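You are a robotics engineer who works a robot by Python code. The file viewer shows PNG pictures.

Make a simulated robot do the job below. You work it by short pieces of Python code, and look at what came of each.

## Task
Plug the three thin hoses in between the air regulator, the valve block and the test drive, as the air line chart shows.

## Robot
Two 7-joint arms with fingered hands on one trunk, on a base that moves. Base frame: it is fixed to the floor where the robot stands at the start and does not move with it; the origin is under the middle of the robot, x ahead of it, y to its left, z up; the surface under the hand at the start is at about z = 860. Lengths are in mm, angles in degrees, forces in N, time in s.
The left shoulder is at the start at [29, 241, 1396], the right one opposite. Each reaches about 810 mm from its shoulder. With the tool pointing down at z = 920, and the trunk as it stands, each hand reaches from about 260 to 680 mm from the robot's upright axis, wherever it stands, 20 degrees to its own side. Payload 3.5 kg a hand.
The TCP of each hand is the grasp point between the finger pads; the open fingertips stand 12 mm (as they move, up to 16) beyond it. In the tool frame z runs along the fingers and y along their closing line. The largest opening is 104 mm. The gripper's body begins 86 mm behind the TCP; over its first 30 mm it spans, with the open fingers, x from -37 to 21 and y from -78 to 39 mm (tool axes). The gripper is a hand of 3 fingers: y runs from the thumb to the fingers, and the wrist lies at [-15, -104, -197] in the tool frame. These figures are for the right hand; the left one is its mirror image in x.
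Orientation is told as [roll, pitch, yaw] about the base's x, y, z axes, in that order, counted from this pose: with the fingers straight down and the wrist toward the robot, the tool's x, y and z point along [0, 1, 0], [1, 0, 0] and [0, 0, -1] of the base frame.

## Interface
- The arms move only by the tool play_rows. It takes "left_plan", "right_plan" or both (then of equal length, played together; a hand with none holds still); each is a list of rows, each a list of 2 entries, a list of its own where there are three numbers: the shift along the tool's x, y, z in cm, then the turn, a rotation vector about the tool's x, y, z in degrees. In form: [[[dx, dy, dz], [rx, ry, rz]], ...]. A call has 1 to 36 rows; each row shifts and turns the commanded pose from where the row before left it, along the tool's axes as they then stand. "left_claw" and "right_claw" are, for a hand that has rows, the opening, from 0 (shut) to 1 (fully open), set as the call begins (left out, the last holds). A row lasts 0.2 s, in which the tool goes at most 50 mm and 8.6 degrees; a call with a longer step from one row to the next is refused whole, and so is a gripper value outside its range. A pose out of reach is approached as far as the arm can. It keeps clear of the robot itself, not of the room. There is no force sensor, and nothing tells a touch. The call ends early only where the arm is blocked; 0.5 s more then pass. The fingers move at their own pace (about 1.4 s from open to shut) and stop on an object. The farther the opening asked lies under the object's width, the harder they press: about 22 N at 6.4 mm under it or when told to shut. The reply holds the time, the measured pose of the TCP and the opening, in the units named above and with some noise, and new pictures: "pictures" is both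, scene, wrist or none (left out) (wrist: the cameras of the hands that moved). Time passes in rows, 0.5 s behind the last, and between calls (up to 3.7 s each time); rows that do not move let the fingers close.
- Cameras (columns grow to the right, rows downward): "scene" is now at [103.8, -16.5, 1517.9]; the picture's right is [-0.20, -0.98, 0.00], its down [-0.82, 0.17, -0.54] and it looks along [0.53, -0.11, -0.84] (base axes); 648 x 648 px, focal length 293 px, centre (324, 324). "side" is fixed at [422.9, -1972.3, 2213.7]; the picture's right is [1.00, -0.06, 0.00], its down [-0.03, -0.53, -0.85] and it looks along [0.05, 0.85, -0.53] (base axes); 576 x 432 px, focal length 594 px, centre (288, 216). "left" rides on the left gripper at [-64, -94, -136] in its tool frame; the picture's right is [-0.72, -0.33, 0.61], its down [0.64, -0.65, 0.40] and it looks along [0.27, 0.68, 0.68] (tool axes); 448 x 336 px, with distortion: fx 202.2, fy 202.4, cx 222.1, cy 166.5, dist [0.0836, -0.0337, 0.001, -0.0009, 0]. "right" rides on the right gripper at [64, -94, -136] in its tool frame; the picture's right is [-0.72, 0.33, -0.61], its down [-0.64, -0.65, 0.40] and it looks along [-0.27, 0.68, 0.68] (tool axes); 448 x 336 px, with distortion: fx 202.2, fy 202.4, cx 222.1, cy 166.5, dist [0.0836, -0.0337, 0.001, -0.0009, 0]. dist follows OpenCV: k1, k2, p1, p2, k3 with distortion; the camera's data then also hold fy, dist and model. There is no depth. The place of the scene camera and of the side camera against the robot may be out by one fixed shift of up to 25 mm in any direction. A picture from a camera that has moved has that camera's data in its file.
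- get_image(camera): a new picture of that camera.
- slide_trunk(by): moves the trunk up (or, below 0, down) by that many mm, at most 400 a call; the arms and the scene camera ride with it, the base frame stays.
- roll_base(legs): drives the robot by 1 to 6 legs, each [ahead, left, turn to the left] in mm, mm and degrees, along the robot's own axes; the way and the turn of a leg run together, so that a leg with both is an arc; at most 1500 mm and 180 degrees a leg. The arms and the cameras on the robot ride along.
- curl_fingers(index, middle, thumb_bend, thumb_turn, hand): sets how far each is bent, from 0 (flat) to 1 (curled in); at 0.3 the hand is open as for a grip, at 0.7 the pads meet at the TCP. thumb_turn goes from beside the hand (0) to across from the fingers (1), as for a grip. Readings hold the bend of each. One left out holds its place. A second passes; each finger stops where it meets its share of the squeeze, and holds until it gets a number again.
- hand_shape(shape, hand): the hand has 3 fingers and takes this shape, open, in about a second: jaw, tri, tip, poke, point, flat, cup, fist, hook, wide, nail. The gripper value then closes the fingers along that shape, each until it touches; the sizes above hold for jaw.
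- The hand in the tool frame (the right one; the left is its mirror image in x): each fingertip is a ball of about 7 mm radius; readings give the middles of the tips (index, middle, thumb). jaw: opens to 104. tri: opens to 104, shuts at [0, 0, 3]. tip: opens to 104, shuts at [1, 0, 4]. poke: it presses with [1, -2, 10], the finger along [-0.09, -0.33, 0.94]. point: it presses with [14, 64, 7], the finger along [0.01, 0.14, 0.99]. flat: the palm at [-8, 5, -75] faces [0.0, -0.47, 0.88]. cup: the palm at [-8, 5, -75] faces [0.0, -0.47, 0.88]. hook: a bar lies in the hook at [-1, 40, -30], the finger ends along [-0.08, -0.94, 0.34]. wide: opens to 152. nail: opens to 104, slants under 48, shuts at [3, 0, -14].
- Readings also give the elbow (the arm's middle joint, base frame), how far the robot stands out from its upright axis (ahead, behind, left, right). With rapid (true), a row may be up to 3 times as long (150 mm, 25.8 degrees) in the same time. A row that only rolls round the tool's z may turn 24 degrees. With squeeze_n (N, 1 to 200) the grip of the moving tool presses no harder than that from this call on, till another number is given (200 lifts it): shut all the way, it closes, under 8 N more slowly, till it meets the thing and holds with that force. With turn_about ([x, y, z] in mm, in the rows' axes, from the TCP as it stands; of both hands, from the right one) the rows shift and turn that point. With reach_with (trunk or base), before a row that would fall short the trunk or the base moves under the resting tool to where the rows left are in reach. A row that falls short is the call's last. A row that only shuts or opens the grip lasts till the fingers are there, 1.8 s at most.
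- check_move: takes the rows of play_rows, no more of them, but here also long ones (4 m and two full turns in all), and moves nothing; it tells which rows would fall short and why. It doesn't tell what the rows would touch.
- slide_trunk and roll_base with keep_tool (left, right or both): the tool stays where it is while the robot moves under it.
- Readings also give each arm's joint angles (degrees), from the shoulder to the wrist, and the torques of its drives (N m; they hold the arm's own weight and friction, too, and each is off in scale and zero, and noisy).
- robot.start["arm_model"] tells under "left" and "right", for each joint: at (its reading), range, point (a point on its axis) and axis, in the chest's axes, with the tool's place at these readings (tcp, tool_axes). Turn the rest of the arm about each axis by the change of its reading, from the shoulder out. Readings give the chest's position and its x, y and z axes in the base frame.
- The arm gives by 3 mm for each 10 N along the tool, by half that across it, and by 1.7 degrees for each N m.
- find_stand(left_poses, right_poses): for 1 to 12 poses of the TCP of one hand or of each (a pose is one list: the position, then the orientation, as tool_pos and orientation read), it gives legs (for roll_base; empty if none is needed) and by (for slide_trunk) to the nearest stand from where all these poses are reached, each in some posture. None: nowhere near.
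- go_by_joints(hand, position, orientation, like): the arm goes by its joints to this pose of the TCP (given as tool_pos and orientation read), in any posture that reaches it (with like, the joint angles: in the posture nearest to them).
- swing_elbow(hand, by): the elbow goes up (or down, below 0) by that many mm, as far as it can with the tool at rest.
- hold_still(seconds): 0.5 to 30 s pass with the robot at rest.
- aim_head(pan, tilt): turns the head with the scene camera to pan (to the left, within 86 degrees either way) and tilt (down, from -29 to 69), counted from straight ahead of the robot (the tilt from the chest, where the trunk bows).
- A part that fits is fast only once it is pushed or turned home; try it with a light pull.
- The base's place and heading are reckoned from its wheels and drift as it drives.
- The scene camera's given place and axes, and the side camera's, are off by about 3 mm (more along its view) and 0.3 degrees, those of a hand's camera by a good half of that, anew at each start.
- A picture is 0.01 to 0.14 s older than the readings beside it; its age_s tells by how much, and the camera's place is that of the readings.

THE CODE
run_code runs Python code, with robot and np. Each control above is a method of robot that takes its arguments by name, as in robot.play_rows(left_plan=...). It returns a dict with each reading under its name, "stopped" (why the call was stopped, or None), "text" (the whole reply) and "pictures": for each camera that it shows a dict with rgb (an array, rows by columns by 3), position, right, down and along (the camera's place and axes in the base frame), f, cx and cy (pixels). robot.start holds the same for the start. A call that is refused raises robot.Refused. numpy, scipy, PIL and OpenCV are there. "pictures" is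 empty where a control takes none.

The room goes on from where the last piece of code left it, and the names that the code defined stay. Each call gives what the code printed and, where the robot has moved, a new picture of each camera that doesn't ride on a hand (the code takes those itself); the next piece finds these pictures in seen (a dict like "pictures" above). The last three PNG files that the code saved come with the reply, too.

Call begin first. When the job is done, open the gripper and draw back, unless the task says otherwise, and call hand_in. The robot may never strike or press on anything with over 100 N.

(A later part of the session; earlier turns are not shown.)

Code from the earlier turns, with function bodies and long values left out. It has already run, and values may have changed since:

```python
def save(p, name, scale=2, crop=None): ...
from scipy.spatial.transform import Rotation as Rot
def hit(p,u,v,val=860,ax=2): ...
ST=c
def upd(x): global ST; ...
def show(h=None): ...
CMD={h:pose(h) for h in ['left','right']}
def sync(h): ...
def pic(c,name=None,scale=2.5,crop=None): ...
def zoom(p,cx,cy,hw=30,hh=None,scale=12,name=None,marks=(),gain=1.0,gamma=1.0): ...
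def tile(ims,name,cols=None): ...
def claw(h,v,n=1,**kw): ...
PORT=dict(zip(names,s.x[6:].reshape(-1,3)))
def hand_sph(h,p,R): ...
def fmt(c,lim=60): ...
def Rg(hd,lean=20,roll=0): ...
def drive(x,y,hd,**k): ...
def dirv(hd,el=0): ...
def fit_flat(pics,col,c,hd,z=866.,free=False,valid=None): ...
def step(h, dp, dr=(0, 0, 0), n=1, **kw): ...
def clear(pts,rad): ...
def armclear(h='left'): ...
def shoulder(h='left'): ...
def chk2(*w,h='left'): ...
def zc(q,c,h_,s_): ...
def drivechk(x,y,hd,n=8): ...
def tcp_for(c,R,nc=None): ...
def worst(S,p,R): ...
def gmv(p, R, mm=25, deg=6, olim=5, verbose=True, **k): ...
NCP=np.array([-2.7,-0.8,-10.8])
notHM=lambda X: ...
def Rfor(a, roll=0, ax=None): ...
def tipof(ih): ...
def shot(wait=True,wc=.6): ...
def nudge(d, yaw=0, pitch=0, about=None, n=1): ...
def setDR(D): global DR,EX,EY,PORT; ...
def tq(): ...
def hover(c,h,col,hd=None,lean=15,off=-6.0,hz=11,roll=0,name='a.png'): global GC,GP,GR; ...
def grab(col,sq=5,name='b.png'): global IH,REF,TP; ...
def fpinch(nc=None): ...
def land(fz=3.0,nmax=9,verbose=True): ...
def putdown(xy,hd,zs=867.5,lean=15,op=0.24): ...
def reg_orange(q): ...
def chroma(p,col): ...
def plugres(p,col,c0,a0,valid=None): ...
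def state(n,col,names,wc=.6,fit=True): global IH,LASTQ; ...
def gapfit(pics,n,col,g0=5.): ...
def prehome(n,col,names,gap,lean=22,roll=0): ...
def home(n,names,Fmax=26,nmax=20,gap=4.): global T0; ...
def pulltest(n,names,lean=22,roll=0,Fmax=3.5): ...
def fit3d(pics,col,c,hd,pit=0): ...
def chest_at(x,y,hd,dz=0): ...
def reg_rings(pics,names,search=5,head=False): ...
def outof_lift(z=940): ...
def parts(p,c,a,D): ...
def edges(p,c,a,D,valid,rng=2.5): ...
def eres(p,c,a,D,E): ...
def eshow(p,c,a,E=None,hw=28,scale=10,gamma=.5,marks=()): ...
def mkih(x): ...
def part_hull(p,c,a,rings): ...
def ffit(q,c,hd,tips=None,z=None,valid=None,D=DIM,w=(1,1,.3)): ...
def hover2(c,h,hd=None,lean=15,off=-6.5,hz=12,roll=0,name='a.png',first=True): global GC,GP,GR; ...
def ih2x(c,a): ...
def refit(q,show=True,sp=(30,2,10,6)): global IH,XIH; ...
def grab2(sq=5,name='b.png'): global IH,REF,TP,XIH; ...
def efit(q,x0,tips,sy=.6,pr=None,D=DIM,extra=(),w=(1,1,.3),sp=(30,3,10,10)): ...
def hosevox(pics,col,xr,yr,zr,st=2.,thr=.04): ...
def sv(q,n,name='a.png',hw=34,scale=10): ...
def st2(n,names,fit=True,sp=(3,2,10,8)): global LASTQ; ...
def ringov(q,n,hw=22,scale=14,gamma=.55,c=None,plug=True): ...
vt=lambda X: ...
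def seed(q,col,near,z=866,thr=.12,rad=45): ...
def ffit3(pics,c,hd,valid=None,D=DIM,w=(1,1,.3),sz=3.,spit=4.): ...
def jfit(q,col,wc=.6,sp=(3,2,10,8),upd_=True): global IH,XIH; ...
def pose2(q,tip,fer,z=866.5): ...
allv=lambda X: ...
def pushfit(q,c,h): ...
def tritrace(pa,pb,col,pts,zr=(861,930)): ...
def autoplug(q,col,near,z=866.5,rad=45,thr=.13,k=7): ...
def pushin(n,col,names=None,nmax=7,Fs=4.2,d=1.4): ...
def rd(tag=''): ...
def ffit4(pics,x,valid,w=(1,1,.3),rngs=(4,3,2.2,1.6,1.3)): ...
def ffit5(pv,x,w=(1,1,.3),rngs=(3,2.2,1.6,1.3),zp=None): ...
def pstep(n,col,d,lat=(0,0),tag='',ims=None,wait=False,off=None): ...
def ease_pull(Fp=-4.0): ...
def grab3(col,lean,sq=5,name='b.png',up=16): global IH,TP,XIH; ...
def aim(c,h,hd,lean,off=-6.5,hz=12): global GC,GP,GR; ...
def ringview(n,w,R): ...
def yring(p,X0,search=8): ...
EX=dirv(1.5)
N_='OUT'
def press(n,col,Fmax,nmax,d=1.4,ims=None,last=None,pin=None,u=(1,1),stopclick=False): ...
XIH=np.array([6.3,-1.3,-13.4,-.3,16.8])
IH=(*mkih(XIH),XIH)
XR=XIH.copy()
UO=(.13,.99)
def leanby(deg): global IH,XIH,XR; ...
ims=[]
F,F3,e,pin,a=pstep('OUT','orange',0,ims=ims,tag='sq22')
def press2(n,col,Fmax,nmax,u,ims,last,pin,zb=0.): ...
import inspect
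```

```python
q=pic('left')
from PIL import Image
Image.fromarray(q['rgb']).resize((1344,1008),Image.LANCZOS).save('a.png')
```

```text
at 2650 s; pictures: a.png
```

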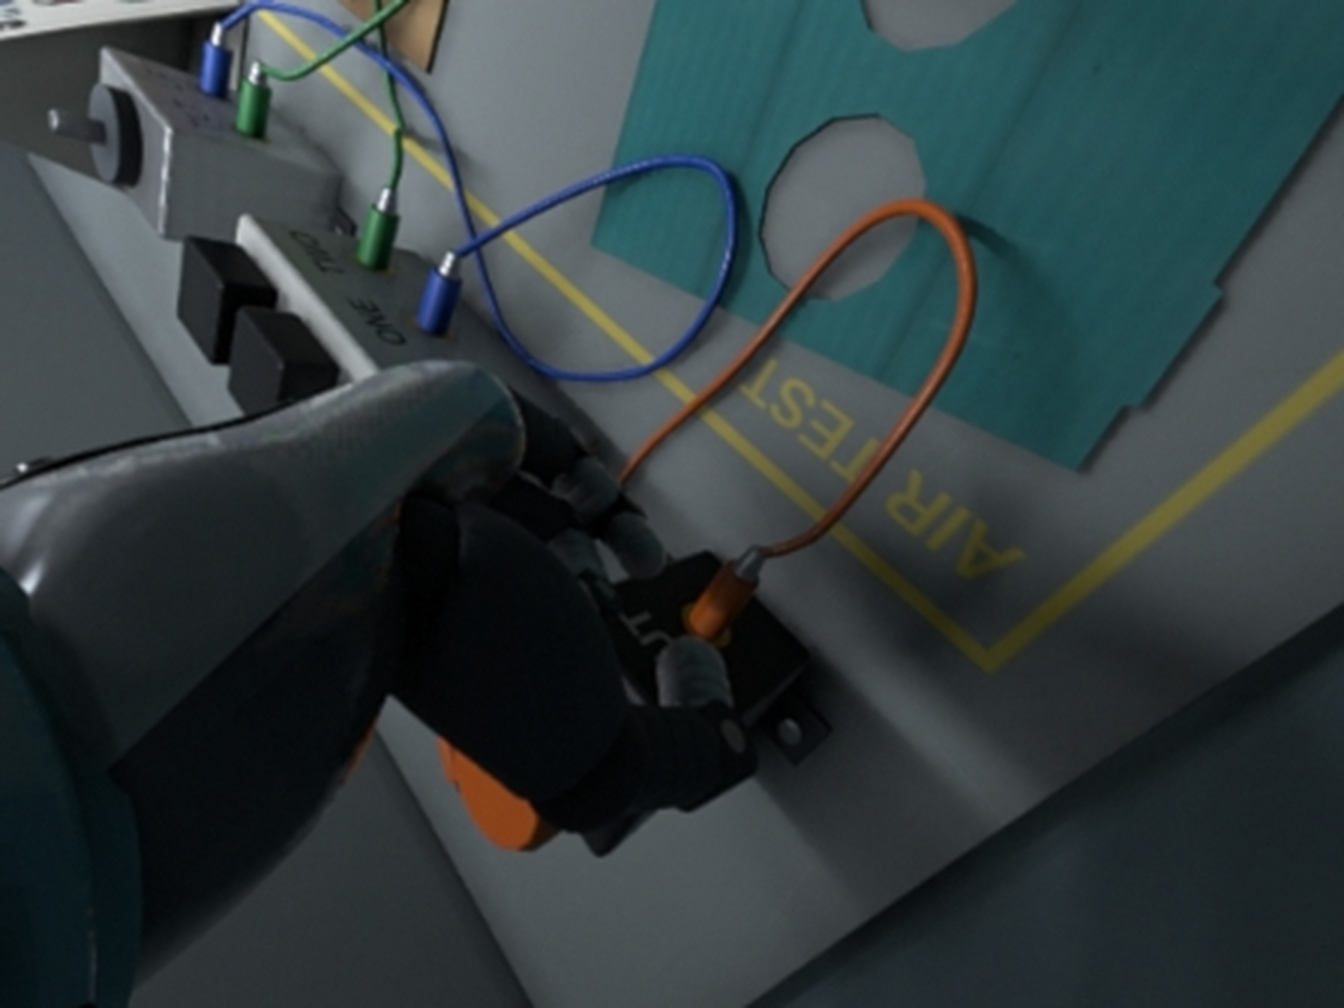

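```python
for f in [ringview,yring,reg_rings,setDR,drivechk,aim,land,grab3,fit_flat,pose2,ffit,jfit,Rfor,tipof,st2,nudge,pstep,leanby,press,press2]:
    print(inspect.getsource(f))
tile([zc(q,PORT['OUT']-10*EX,30,14)],'a.png')
try: print(gapfit([q],'OUT','orange'))
except Exception as e: print('err',e)
show('left')
```

```text
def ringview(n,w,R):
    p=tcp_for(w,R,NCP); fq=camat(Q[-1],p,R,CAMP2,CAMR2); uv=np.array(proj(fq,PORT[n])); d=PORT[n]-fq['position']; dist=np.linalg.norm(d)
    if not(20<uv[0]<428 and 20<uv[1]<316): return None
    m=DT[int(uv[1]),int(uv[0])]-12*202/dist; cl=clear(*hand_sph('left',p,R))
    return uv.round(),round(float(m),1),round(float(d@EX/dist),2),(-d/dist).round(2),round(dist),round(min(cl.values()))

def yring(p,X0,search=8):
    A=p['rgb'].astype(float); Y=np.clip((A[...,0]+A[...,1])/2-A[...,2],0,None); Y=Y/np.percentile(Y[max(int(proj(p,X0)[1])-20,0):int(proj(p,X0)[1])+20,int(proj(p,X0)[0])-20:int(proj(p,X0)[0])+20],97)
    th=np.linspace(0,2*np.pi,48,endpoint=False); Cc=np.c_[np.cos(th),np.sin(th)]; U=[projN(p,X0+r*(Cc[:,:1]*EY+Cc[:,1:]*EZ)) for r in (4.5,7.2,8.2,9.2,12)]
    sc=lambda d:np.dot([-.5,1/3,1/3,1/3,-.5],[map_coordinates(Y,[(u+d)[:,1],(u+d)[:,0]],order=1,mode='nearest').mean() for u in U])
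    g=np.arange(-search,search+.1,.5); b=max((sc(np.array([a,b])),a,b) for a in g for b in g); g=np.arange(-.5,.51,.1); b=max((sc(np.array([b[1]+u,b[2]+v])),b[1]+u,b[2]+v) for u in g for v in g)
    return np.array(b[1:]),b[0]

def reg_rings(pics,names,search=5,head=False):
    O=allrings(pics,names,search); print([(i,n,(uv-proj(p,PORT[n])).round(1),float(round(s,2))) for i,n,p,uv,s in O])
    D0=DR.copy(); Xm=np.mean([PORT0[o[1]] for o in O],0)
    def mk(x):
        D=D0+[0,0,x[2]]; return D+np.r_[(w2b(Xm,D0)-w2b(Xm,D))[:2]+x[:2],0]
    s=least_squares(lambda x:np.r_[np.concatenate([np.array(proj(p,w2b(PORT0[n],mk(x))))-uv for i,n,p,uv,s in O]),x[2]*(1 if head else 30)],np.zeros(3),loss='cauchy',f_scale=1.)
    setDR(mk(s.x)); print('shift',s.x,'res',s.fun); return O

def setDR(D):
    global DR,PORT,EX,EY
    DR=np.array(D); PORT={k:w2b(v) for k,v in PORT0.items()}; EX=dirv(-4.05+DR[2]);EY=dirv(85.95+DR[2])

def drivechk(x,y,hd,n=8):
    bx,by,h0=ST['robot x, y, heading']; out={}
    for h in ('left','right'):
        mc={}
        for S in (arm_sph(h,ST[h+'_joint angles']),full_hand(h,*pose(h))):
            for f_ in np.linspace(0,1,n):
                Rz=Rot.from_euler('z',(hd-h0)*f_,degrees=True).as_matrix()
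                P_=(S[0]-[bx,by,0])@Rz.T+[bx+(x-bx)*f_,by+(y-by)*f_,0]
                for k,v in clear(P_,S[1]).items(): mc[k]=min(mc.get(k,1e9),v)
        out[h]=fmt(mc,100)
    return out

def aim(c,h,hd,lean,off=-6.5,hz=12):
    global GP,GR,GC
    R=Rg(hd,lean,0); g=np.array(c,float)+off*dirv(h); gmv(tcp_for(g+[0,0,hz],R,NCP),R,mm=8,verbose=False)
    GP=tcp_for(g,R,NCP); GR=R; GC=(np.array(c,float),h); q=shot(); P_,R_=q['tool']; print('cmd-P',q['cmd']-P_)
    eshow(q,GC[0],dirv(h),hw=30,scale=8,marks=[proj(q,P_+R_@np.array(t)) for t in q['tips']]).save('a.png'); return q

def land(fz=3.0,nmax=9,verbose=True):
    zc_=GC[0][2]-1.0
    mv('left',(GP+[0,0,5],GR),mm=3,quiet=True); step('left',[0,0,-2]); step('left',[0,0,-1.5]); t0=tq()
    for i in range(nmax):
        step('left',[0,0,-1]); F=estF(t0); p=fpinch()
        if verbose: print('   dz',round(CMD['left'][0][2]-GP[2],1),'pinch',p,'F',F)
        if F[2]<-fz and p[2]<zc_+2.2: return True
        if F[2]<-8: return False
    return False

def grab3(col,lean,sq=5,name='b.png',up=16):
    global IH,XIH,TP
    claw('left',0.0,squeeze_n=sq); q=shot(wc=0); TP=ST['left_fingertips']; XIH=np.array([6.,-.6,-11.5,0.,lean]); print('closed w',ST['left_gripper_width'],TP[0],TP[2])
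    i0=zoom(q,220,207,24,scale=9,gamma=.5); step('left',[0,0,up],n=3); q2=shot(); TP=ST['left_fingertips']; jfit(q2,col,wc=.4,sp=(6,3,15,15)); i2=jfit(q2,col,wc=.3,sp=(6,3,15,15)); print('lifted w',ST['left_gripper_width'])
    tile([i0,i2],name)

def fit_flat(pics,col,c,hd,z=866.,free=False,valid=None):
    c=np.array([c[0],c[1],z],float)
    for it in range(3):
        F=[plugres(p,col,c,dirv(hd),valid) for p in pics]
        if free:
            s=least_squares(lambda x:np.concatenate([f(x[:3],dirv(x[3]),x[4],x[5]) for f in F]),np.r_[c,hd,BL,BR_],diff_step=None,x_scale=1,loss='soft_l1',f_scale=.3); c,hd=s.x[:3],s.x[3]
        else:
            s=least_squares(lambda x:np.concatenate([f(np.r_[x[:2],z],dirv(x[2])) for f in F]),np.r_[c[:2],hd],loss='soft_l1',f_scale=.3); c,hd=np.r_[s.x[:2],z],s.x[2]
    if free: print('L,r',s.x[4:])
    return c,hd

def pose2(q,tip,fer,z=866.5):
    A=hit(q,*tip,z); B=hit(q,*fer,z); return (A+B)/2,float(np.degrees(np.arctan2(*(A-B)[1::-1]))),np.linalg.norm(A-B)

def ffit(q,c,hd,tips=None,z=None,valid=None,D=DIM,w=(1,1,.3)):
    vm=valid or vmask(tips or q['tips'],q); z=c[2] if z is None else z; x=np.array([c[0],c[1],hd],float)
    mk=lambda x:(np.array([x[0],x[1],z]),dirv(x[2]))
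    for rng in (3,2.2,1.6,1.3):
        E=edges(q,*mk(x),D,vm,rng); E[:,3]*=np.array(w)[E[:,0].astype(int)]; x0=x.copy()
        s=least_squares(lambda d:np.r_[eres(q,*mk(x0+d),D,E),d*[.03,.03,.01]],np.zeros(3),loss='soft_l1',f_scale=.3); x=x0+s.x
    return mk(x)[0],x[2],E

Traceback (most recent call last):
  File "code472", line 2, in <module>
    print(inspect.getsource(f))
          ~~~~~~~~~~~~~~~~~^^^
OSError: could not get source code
at 2650 s; pictures: none, as the robot has not moved
```

```python
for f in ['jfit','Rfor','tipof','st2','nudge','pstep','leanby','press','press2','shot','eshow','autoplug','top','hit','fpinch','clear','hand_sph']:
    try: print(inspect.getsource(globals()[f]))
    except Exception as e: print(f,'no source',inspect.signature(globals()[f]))
tile([zc(q,PORT['OUT']-10*EX,30,14)],'a.png')
try: print(gapfit([q],'OUT','orange'))
except Exception as e: print('err',e)
show('left')
```

```text
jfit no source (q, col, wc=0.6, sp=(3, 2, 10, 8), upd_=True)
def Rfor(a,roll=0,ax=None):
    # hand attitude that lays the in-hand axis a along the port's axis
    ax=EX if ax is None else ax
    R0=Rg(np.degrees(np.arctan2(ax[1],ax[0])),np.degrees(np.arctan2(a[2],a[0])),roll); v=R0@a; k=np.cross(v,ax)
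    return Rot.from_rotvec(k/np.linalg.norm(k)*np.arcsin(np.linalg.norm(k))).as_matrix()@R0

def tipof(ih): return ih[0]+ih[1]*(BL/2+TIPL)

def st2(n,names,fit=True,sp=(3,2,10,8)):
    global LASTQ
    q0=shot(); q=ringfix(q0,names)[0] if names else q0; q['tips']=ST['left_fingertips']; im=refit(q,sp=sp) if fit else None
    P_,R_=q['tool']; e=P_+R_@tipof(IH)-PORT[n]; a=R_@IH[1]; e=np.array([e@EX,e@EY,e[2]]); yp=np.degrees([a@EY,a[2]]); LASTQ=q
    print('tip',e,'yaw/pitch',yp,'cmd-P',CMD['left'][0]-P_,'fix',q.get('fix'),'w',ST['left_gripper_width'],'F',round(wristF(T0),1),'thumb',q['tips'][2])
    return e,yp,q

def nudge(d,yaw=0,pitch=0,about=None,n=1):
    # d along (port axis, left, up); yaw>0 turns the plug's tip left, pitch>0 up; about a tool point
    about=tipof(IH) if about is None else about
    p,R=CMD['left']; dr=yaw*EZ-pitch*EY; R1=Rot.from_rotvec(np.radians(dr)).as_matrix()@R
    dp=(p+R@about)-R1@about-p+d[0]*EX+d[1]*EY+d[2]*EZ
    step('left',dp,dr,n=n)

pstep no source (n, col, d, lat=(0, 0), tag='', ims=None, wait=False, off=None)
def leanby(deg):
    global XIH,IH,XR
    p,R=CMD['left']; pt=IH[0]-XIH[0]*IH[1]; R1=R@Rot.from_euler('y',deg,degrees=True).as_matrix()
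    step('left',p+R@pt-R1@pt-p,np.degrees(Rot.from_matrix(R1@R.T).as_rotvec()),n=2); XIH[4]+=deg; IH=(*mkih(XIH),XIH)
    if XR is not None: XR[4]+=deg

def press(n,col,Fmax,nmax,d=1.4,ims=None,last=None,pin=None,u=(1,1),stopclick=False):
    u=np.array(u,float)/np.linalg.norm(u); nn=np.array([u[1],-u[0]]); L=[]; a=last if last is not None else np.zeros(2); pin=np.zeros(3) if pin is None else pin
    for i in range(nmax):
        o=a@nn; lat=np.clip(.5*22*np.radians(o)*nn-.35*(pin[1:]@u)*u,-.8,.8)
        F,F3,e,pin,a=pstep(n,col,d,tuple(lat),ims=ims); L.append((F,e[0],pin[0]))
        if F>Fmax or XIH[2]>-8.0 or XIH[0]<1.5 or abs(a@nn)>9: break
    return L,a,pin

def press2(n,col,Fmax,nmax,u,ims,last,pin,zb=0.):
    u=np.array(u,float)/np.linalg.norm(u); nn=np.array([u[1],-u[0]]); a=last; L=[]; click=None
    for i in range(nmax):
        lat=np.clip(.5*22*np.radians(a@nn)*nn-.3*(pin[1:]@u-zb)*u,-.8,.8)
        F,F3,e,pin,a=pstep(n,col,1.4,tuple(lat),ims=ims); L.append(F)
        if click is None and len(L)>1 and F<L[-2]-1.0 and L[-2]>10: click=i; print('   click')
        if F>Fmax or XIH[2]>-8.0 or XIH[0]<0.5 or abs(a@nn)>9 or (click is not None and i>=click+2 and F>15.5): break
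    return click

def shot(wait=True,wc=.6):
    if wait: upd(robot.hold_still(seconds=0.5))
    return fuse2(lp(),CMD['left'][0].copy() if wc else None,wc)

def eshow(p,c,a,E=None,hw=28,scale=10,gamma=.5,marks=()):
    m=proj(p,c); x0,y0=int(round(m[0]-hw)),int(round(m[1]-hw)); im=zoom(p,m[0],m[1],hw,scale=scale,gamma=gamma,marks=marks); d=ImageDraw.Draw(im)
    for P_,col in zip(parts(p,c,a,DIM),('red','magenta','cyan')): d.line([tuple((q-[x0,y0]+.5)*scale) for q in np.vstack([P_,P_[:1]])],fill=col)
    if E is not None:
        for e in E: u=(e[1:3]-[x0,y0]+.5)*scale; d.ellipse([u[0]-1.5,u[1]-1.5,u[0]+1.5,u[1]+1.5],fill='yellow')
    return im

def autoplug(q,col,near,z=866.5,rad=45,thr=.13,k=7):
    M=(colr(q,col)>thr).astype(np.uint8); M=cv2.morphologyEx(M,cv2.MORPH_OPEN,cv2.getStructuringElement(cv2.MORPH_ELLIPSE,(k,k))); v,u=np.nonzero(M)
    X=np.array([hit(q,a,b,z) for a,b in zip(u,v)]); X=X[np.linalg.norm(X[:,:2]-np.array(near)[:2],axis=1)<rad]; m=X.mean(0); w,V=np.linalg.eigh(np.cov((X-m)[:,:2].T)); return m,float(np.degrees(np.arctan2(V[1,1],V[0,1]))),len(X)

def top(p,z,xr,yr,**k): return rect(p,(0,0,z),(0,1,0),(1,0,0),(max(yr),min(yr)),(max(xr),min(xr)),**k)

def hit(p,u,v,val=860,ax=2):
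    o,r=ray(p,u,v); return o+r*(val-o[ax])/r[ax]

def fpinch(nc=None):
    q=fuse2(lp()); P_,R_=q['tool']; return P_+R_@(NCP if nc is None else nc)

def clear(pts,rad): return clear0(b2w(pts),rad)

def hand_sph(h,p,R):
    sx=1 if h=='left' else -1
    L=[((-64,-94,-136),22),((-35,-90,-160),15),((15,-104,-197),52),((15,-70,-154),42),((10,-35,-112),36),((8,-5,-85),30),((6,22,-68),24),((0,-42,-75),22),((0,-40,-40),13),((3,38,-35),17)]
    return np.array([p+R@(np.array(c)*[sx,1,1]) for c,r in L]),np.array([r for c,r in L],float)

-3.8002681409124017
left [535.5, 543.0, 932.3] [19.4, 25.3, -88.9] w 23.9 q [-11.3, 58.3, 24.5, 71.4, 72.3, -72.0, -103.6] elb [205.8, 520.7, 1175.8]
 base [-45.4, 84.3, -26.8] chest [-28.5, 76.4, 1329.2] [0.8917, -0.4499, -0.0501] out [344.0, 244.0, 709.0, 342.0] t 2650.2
at 2650 s; pictures: a.png
```

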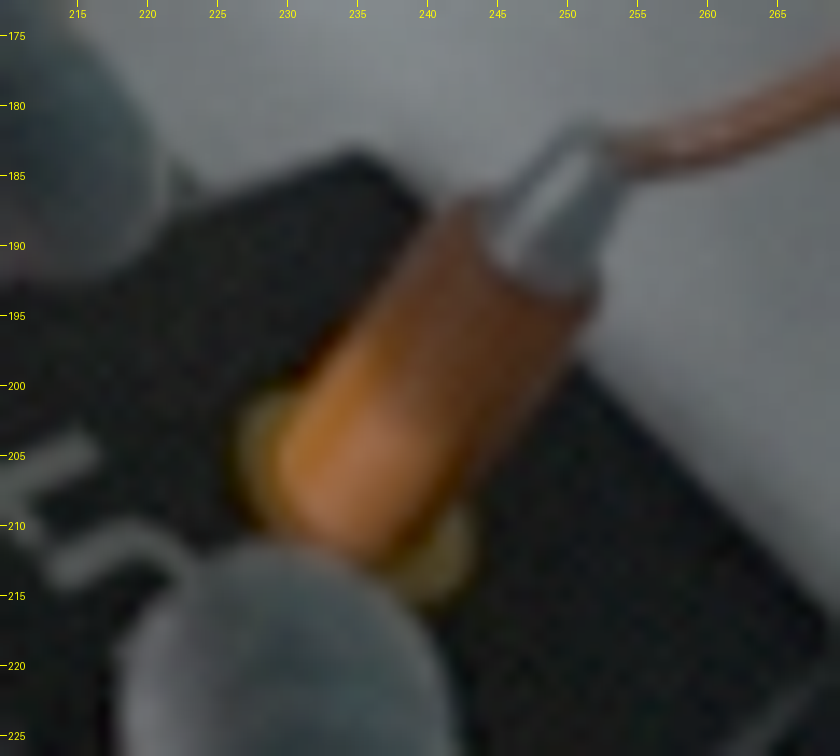

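```python
gmv([510,535,1000],Rg(5,18,-15),mm=15)
gmv([560,470,1040],Rg(25,10,0),mm=20)
q=shot(); save(q,'a.png',3)
print(ST['left_elbow'],fmt(armclear(),100))
```

```text
at [510.9, 536.8, 1000.2] [18.2, 15.0, -85.0] q [-20.5, 57.8, 43.1, 79.2, 80.5, -83.2, -97.6] elb [184.4, 535.0, 1185.6] arm {'lwall': 21} hand path {'reg': 30, 'lwall': 16} t 2652.0
at [559.8, 470.3, 1039.2] [9.8, -0.2, -65.1] q [-4.9, 60.3, 33.2, 75.2, 85.6, -80.3, -70.5] elb [226.0, 517.9, 1191.3] arm {'lwall': 46} hand path {'lwall': 20} t 2653.6
[226.0, 517.9, 1191.3] {'lwall': 46}
at 2654 s; pictures: scene, side, a.png
```

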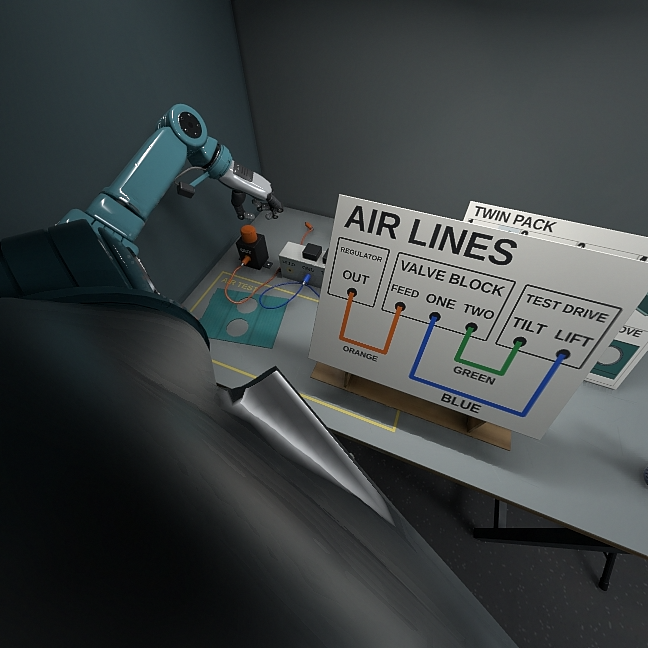

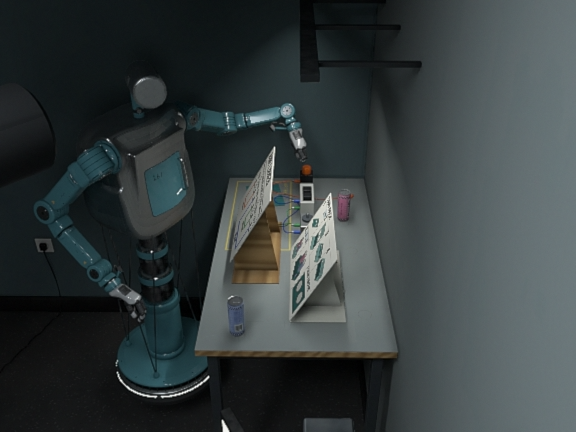

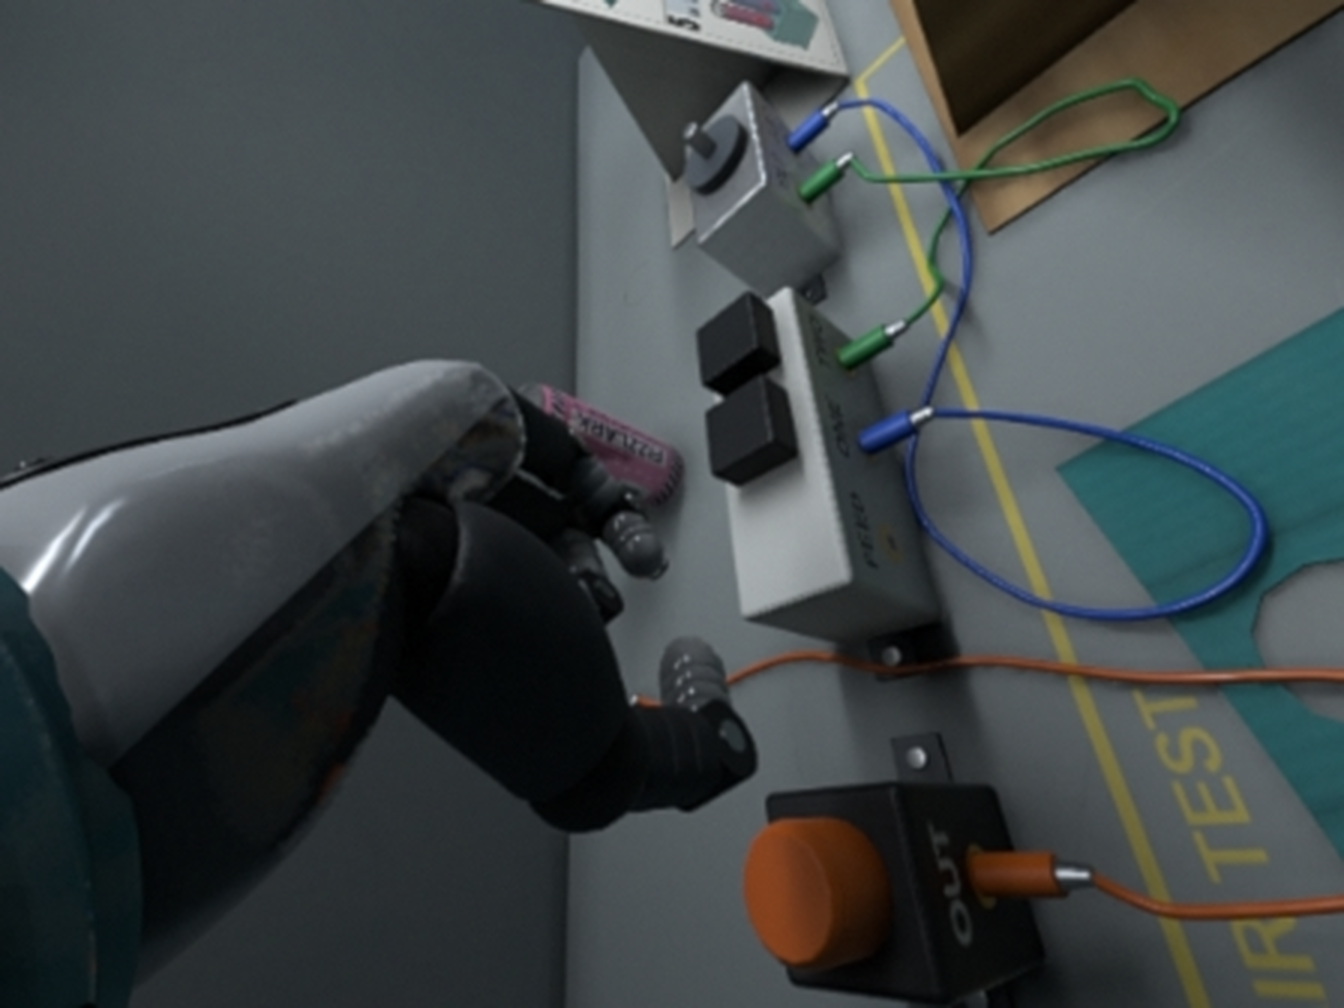

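```python
upd(robot.swing_elbow(hand='left',by=-45)); sync('left'); print(ST['left_elbow'],ST['left_joint angles'])
gmv([640,400,1040],Rg(38,10,0),mm=20)
print(drivechk(8,185,-43))
show()
```

```text
[241.9, 478.1, 1147.8] [8.9, 49.6, 40.3, 75.3, 67.9, -94.3, -73.8]
at [642.2, 400.7, 1038.7] [10.0, 0.3, -52.1] q [27.5, 46.6, 20.9, 69.6, 55.5, -82.9, -56.6] elb [295.2, 434.4, 1157.2] arm {} hand path {} t 2656.7
{'left': {'valve': 64, 'pink': 22, 'bwall': 89}, 'right': {}}
left [642.2, 400.7, 1038.7] [10.0, 0.3, -52.1] w 23.9 q [27.5, 46.6, 20.9, 69.6, 55.5, -82.9, -56.6] elb [295.2, 434.4, 1157.2]
right [-33.4, -231.8, 734.2] [0.2, -9.9, -26.4] w 20.8 q [-48.0, 9.6, 0.9, 98.7, -4.9, -1.0, 14.4] elb [-330.1, -97.7, 1121.1]
 base [-45.4, 84.2, -26.8] chest [-28.2, 76.2, 1329.0] [0.8917, -0.4499, -0.0505] out [524.0, 244.0, 671.0, 342.0] t 2656.7
at 2657 s; pictures: scene, side
```

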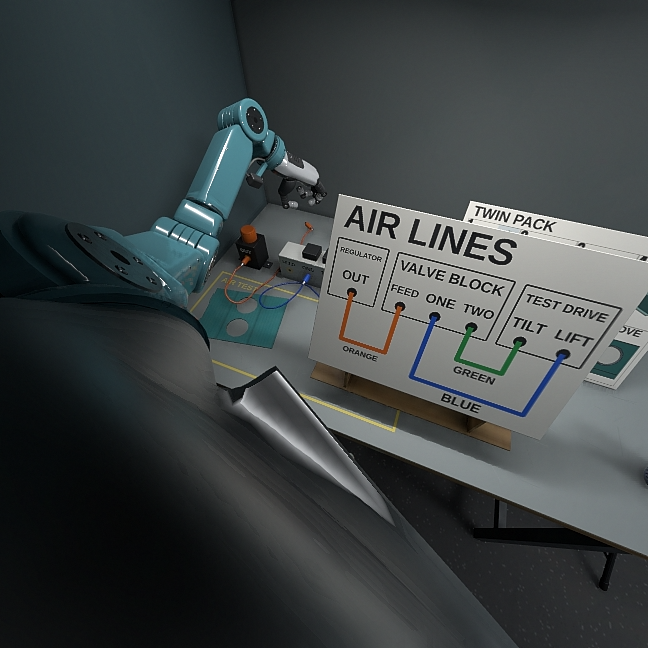

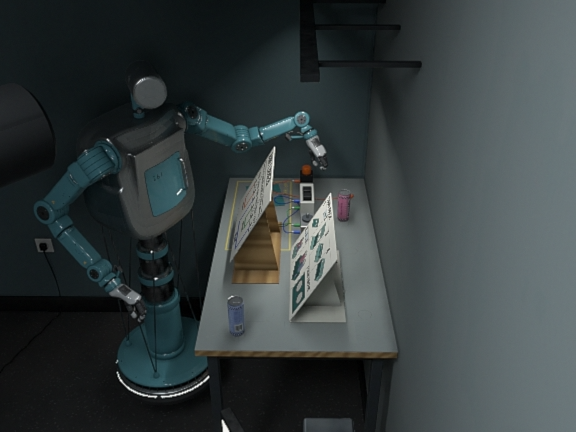

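```python
gmv([660,385,1035],Rg(40,10,0),mm=20)
r=drive(8,185,-43,keep_tool='left'); print(r['stopped'],fmt(armclear(),100))
q=shot(); save(q,'a.png',3)
```

```text
at [659.8, 383.5, 1034.1] [10.0, 0.3, -50.1] q [32.4, 45.1, 16.7, 65.6, 52.5, -80.2, -55.1] elb [309.4, 423.9, 1159.9] arm {} hand path {} t 2657.6
left [663.3, 384.7, 1034.4] [10.2, -0.1, -50.5] w 23.9 q [-3.1, 36.9, 48.2, 103.2, 50.3, -88.0, -38.2] elb [333.2, 483.2, 1098.1]
right [-68.3, -117.4, 734.0] [0.1, -10.0, -43.0] w 20.8 q [-48.1, 9.6, 0.9, 98.9, -4.9, -1.1, 14.4] elb [-316.0, 92.2, 1116.2]
 base [13.3, 191.6, -43.3] chest [25.9, 175.6, 1327.0] [0.7281, -0.6836, -0.0507] out [399.0, 244.0, 635.0, 342.0] t 2660.8
None {'lwall': 94}
at 2661 s; pictures: scene, side, a.png
```

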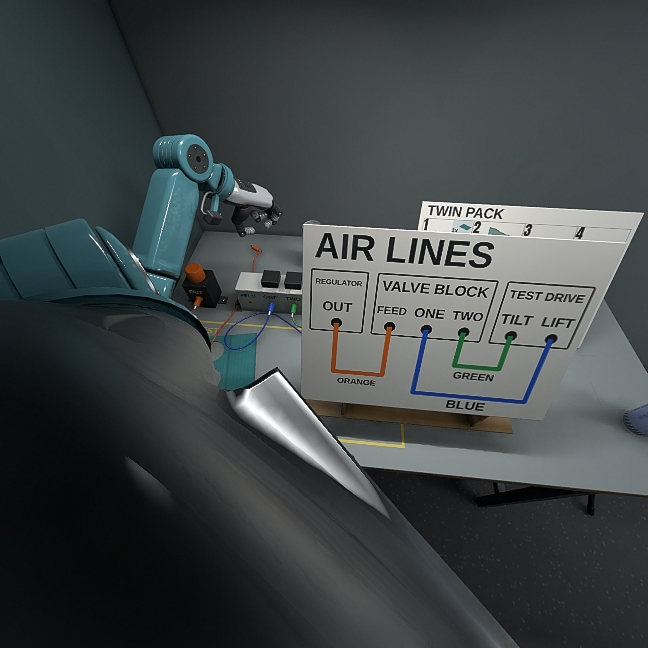

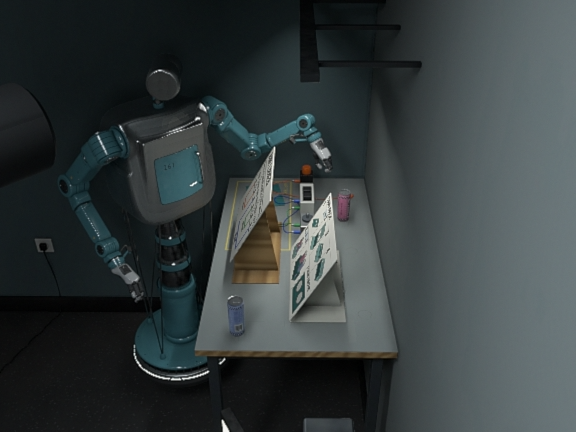

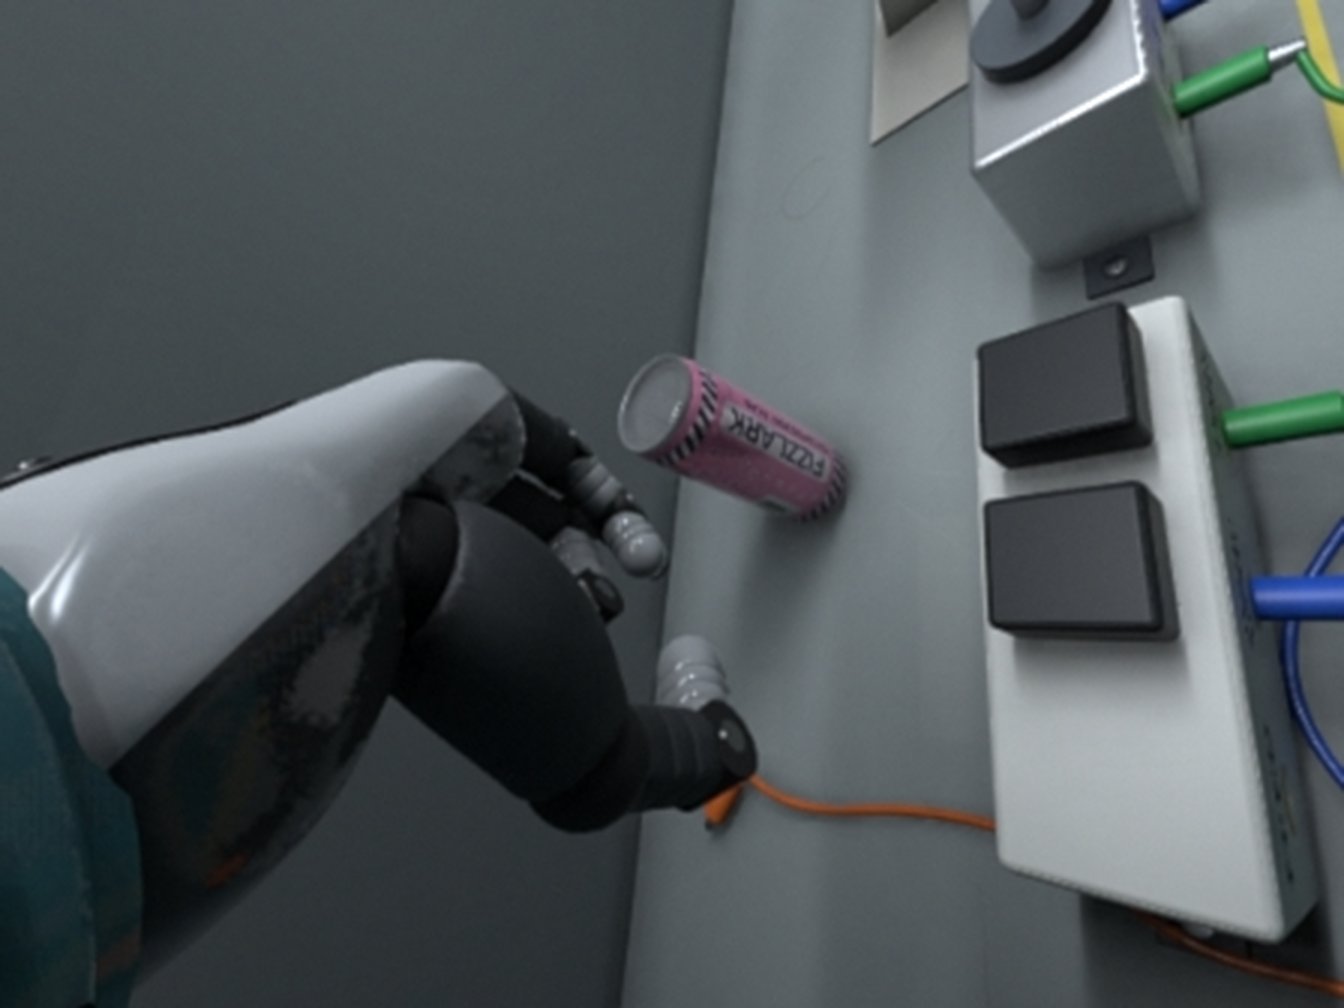

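```python
print(hit(q,713/3,820/3,866))
gmv([700,420,1030],Rg(45,10,0),mm=20)
r=drive(10,200,-50,keep_tool='left'); print(r['stopped'],fmt(armclear(),100))
r=upd(robot.slide_trunk(by=-57,keep_tool='left')); sync('left'); sync('right'); print(r['stopped'],fmt(armclear(),100)); show()
q=shot(); save(q,'a.png',3)
```

```text
[799.69 471.55 866.  ]
at [700.6, 419.3, 1031.2] [10.0, 0.1, -44.8] q [0.2, 41.3, 48.3, 91.9, 49.0, -84.2, -39.7] elb [357.1, 488.6, 1115.8] arm {} hand path {} t 2662.4
left [700.1, 418.9, 1030.7] [10.2, 0.2, -45.1] w 23.9 q [-7.9, 38.8, 60.8, 94.2, 49.8, -85.7, -41.5] elb [357.1, 475.4, 1110.5]
right [-107.7, -97.5, 733.6] [0.1, -9.8, -49.6] w 20.8 q [-48.1, 9.6, 0.9, 98.9, -4.9, -1.1, 14.4] elb [-329.8, 138.9, 1118.4]
 base [9.1, 195.6, -50.0] chest [19.7, 182.3, 1327.8] [0.6428, -0.7644, -0.0504] out [337.0, 244.0, 706.0, 342.0] t 2664.2
None {}
None {'lwall': 97}
left [700.4, 417.8, 1031.6] [10.3, 0.0, -45.1] w 23.9 q [-7.3, 43.7, 65.1, 97.9, 53.0, -93.0, -37.6] elb [379.4, 480.9, 1074.3]
right [-109.1, -97.6, 677.6] [0.1, -9.8, -49.6] w 20.8 q [-47.6, 9.3, 1.2, 98.3, -3.2, 0.7, 12.4] elb [-322.2, 140.1, 1068.1]
 base [9.1, 195.6, -50.0] chest [26.6, 174.1, 1273.5] [0.6415, -0.763, -0.0797] out [337.0, 240.0, 706.0, 340.0] t 2665.8
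at 2666 s; pictures: scene, side, a.png
```

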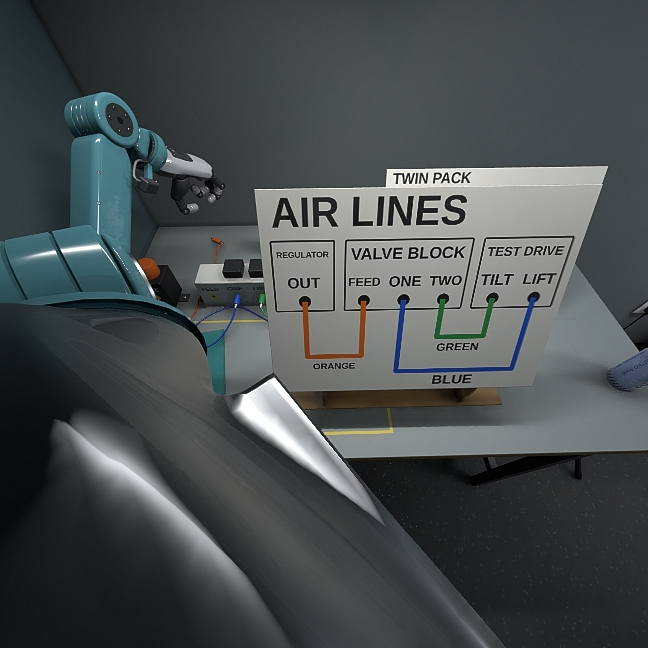

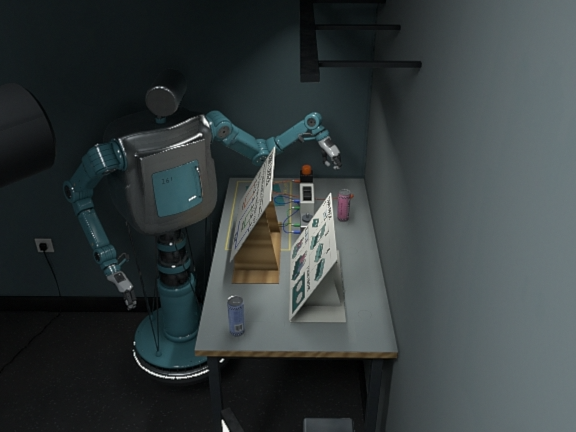

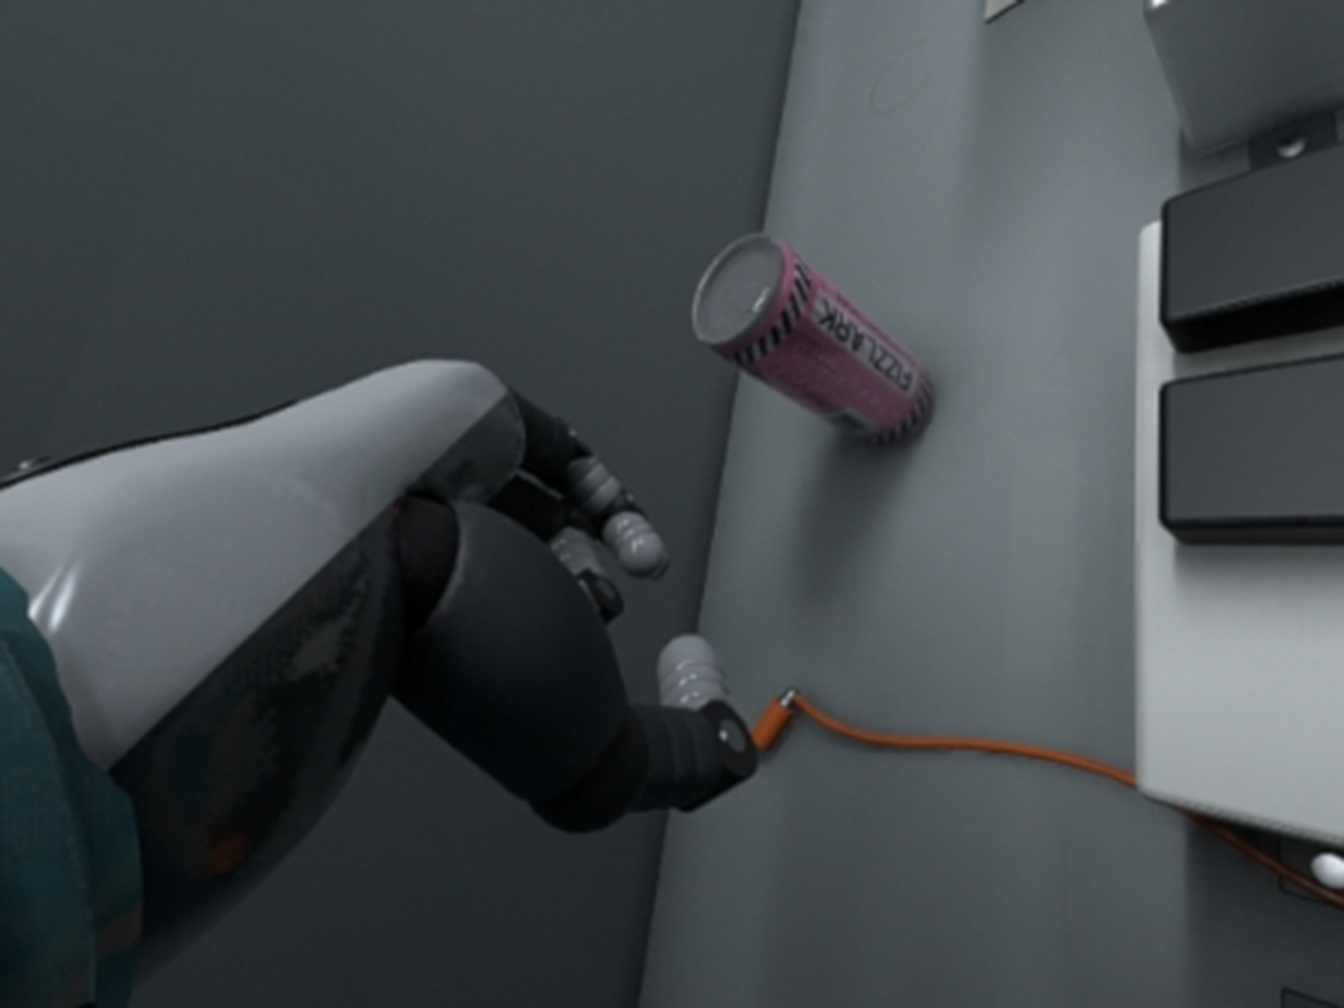

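```python
print('ferrule end',hit(q,792/3,692/3,866),'body',hit(q,770/3,728/3,866))
for u,v in [(700,600),(655,880),(765,220)]: print('wall',hit(q,u/3,v/3,860))
print('can',hit(q,895/3,400/3,860))
c0=np.array([790,458,867.])
for hd,ln in [(58,16),(58,12),(50,16)]:
    R=Rg(hd,ln,0); p=tcp_for(c0-6.5*dirv(58),R,NCP); print(hd,ln,p,fmt(clear(*hand_sph('left',p,R)),80),worst(shoulder(),p,R))
```

```text
ferrule end [782.07 439.99 866.  ] body [793.31 461.22 866.  ]
wall [870.84 396.96 860.  ]
wall [867.35 564.54 860.  ]
wall [875.04  98.92 860.  ]
can [745.48 272.27 860.  ]
58 16 [790.19 456.79 857.36] {'valve': 22, 'reg': 58, 'bwall': 38, 'table': 15} (np.float64(68.2642271687042), np.float64(533.8437641675492))
58 12 [789.82 456.21 857.  ] {'valve': 30, 'reg': 60, 'bwall': 37, 'table': 15} (np.float64(72.91830426636952), np.float64(542.3639677614327))
50 16 [790.75 456.24 857.36] {'valve': 20, 'reg': 56, 'bwall': 42, 'table': 15} (np.float64(71.34299535158382), np.float64(542.3799656691904))
at 2666 s; pictures: none, as the robot has not moved
```

```python
c0=np.array([793,460,867.]); R=Rg(60,15,0)
p=tcp_for(c0-6.5*dirv(60)+[0,0,45],R,NCP)
print(chk2((p+[-10,0,60],R),(p,R),(p-[0,0,47],R)))
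gmv(p+[-12,0,55],R,mm=18)
gmv(p+[-8,0,0],R,mm=12)
q=shot(); save(q,'a.png',3)
```

```text
OK
at [781.0, 459.5, 956.5] [15.0, 0.1, -30.0] q [-0.1, 46.2, 54.2, 75.3, 38.9, -71.4, -35.7] elb [402.3, 461.0, 1077.3] arm {} hand path {} t 2668.7
at [786.1, 459.1, 901.8] [15.2, 0.2, -30.1] q [1.6, 43.5, 51.0, 67.7, 38.6, -62.7, -39.5] elb [396.2, 450.0, 1068.8] arm {} hand path {} t 2670.3
at 2671 s; pictures: scene, side, a.png
```

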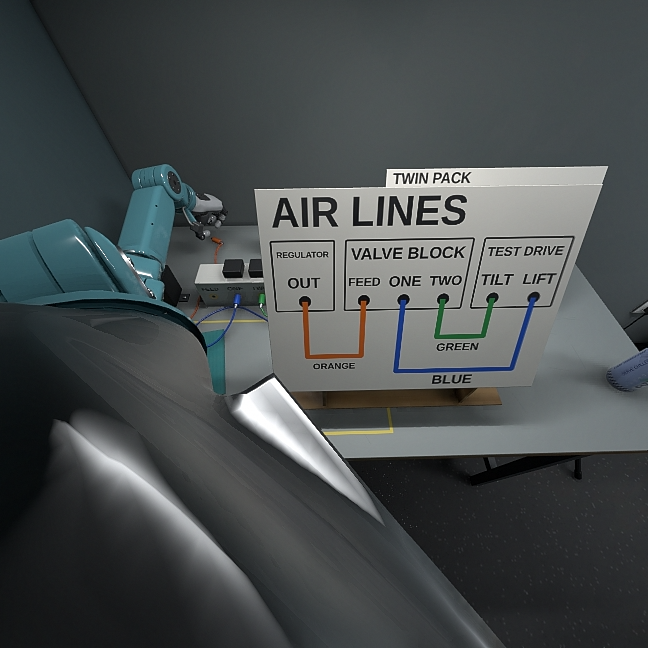

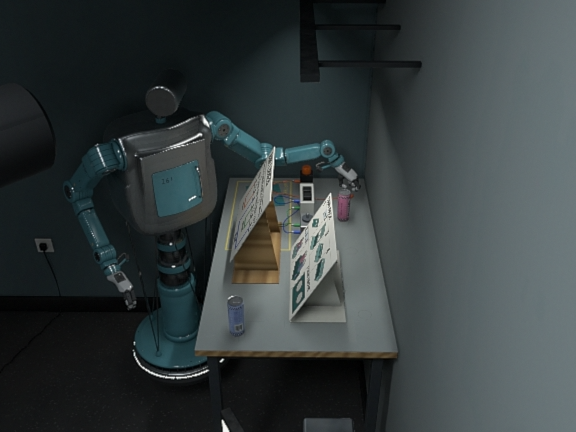

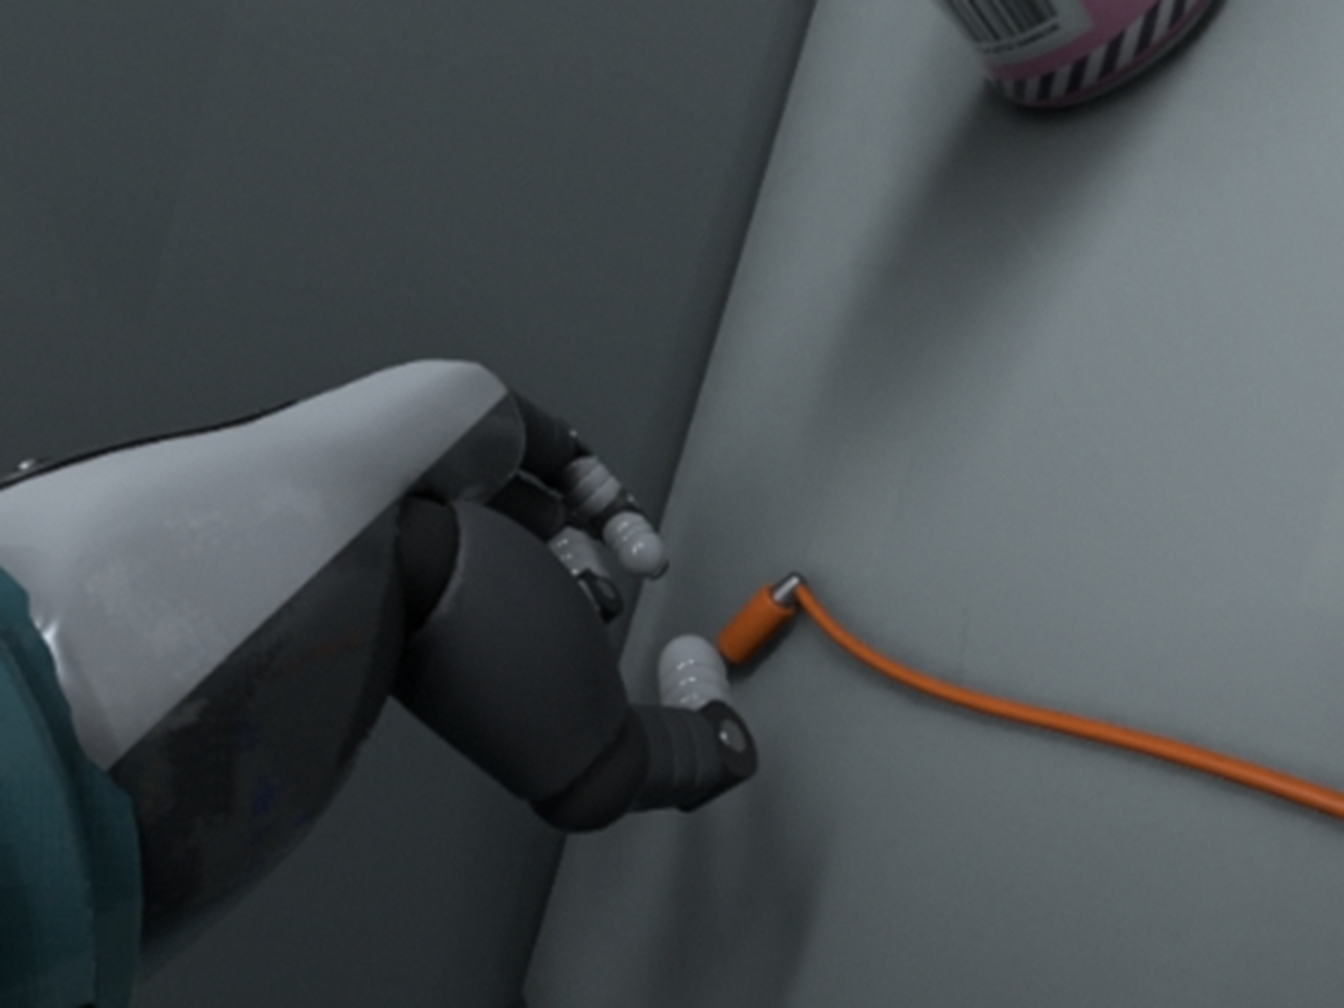

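```python
q1=q
step('left',[-8,14,-5],n=3); q2=shot()
m,h,n=autoplug(q2,'orange',c0); print(m,h,n)
ims=[]
for qq in (q1,q2):
    c,h=fit_flat([qq],'orange',c0,60,z=867,valid=notHM); c2,h2,E=ffit(qq,c,h); print(c,h,c2,h2)
    ims.append(eshow(qq,c2,dirv(h2),E,hw=28,scale=10))
tile(ims,'a.png')
```

```text
[792.37 458.35 866.5 ] -135.64391404167225 360
[793.48 458.2  867.  ] 59.00217129680138 [794.15 458.53 867.  ] 59.61243825260295
[793.33 458.22 867.  ] 59.481121302003245 [793.52 458.29 867.  ] 61.61677543962721
at 2672 s; pictures: scene, side, a.png
```

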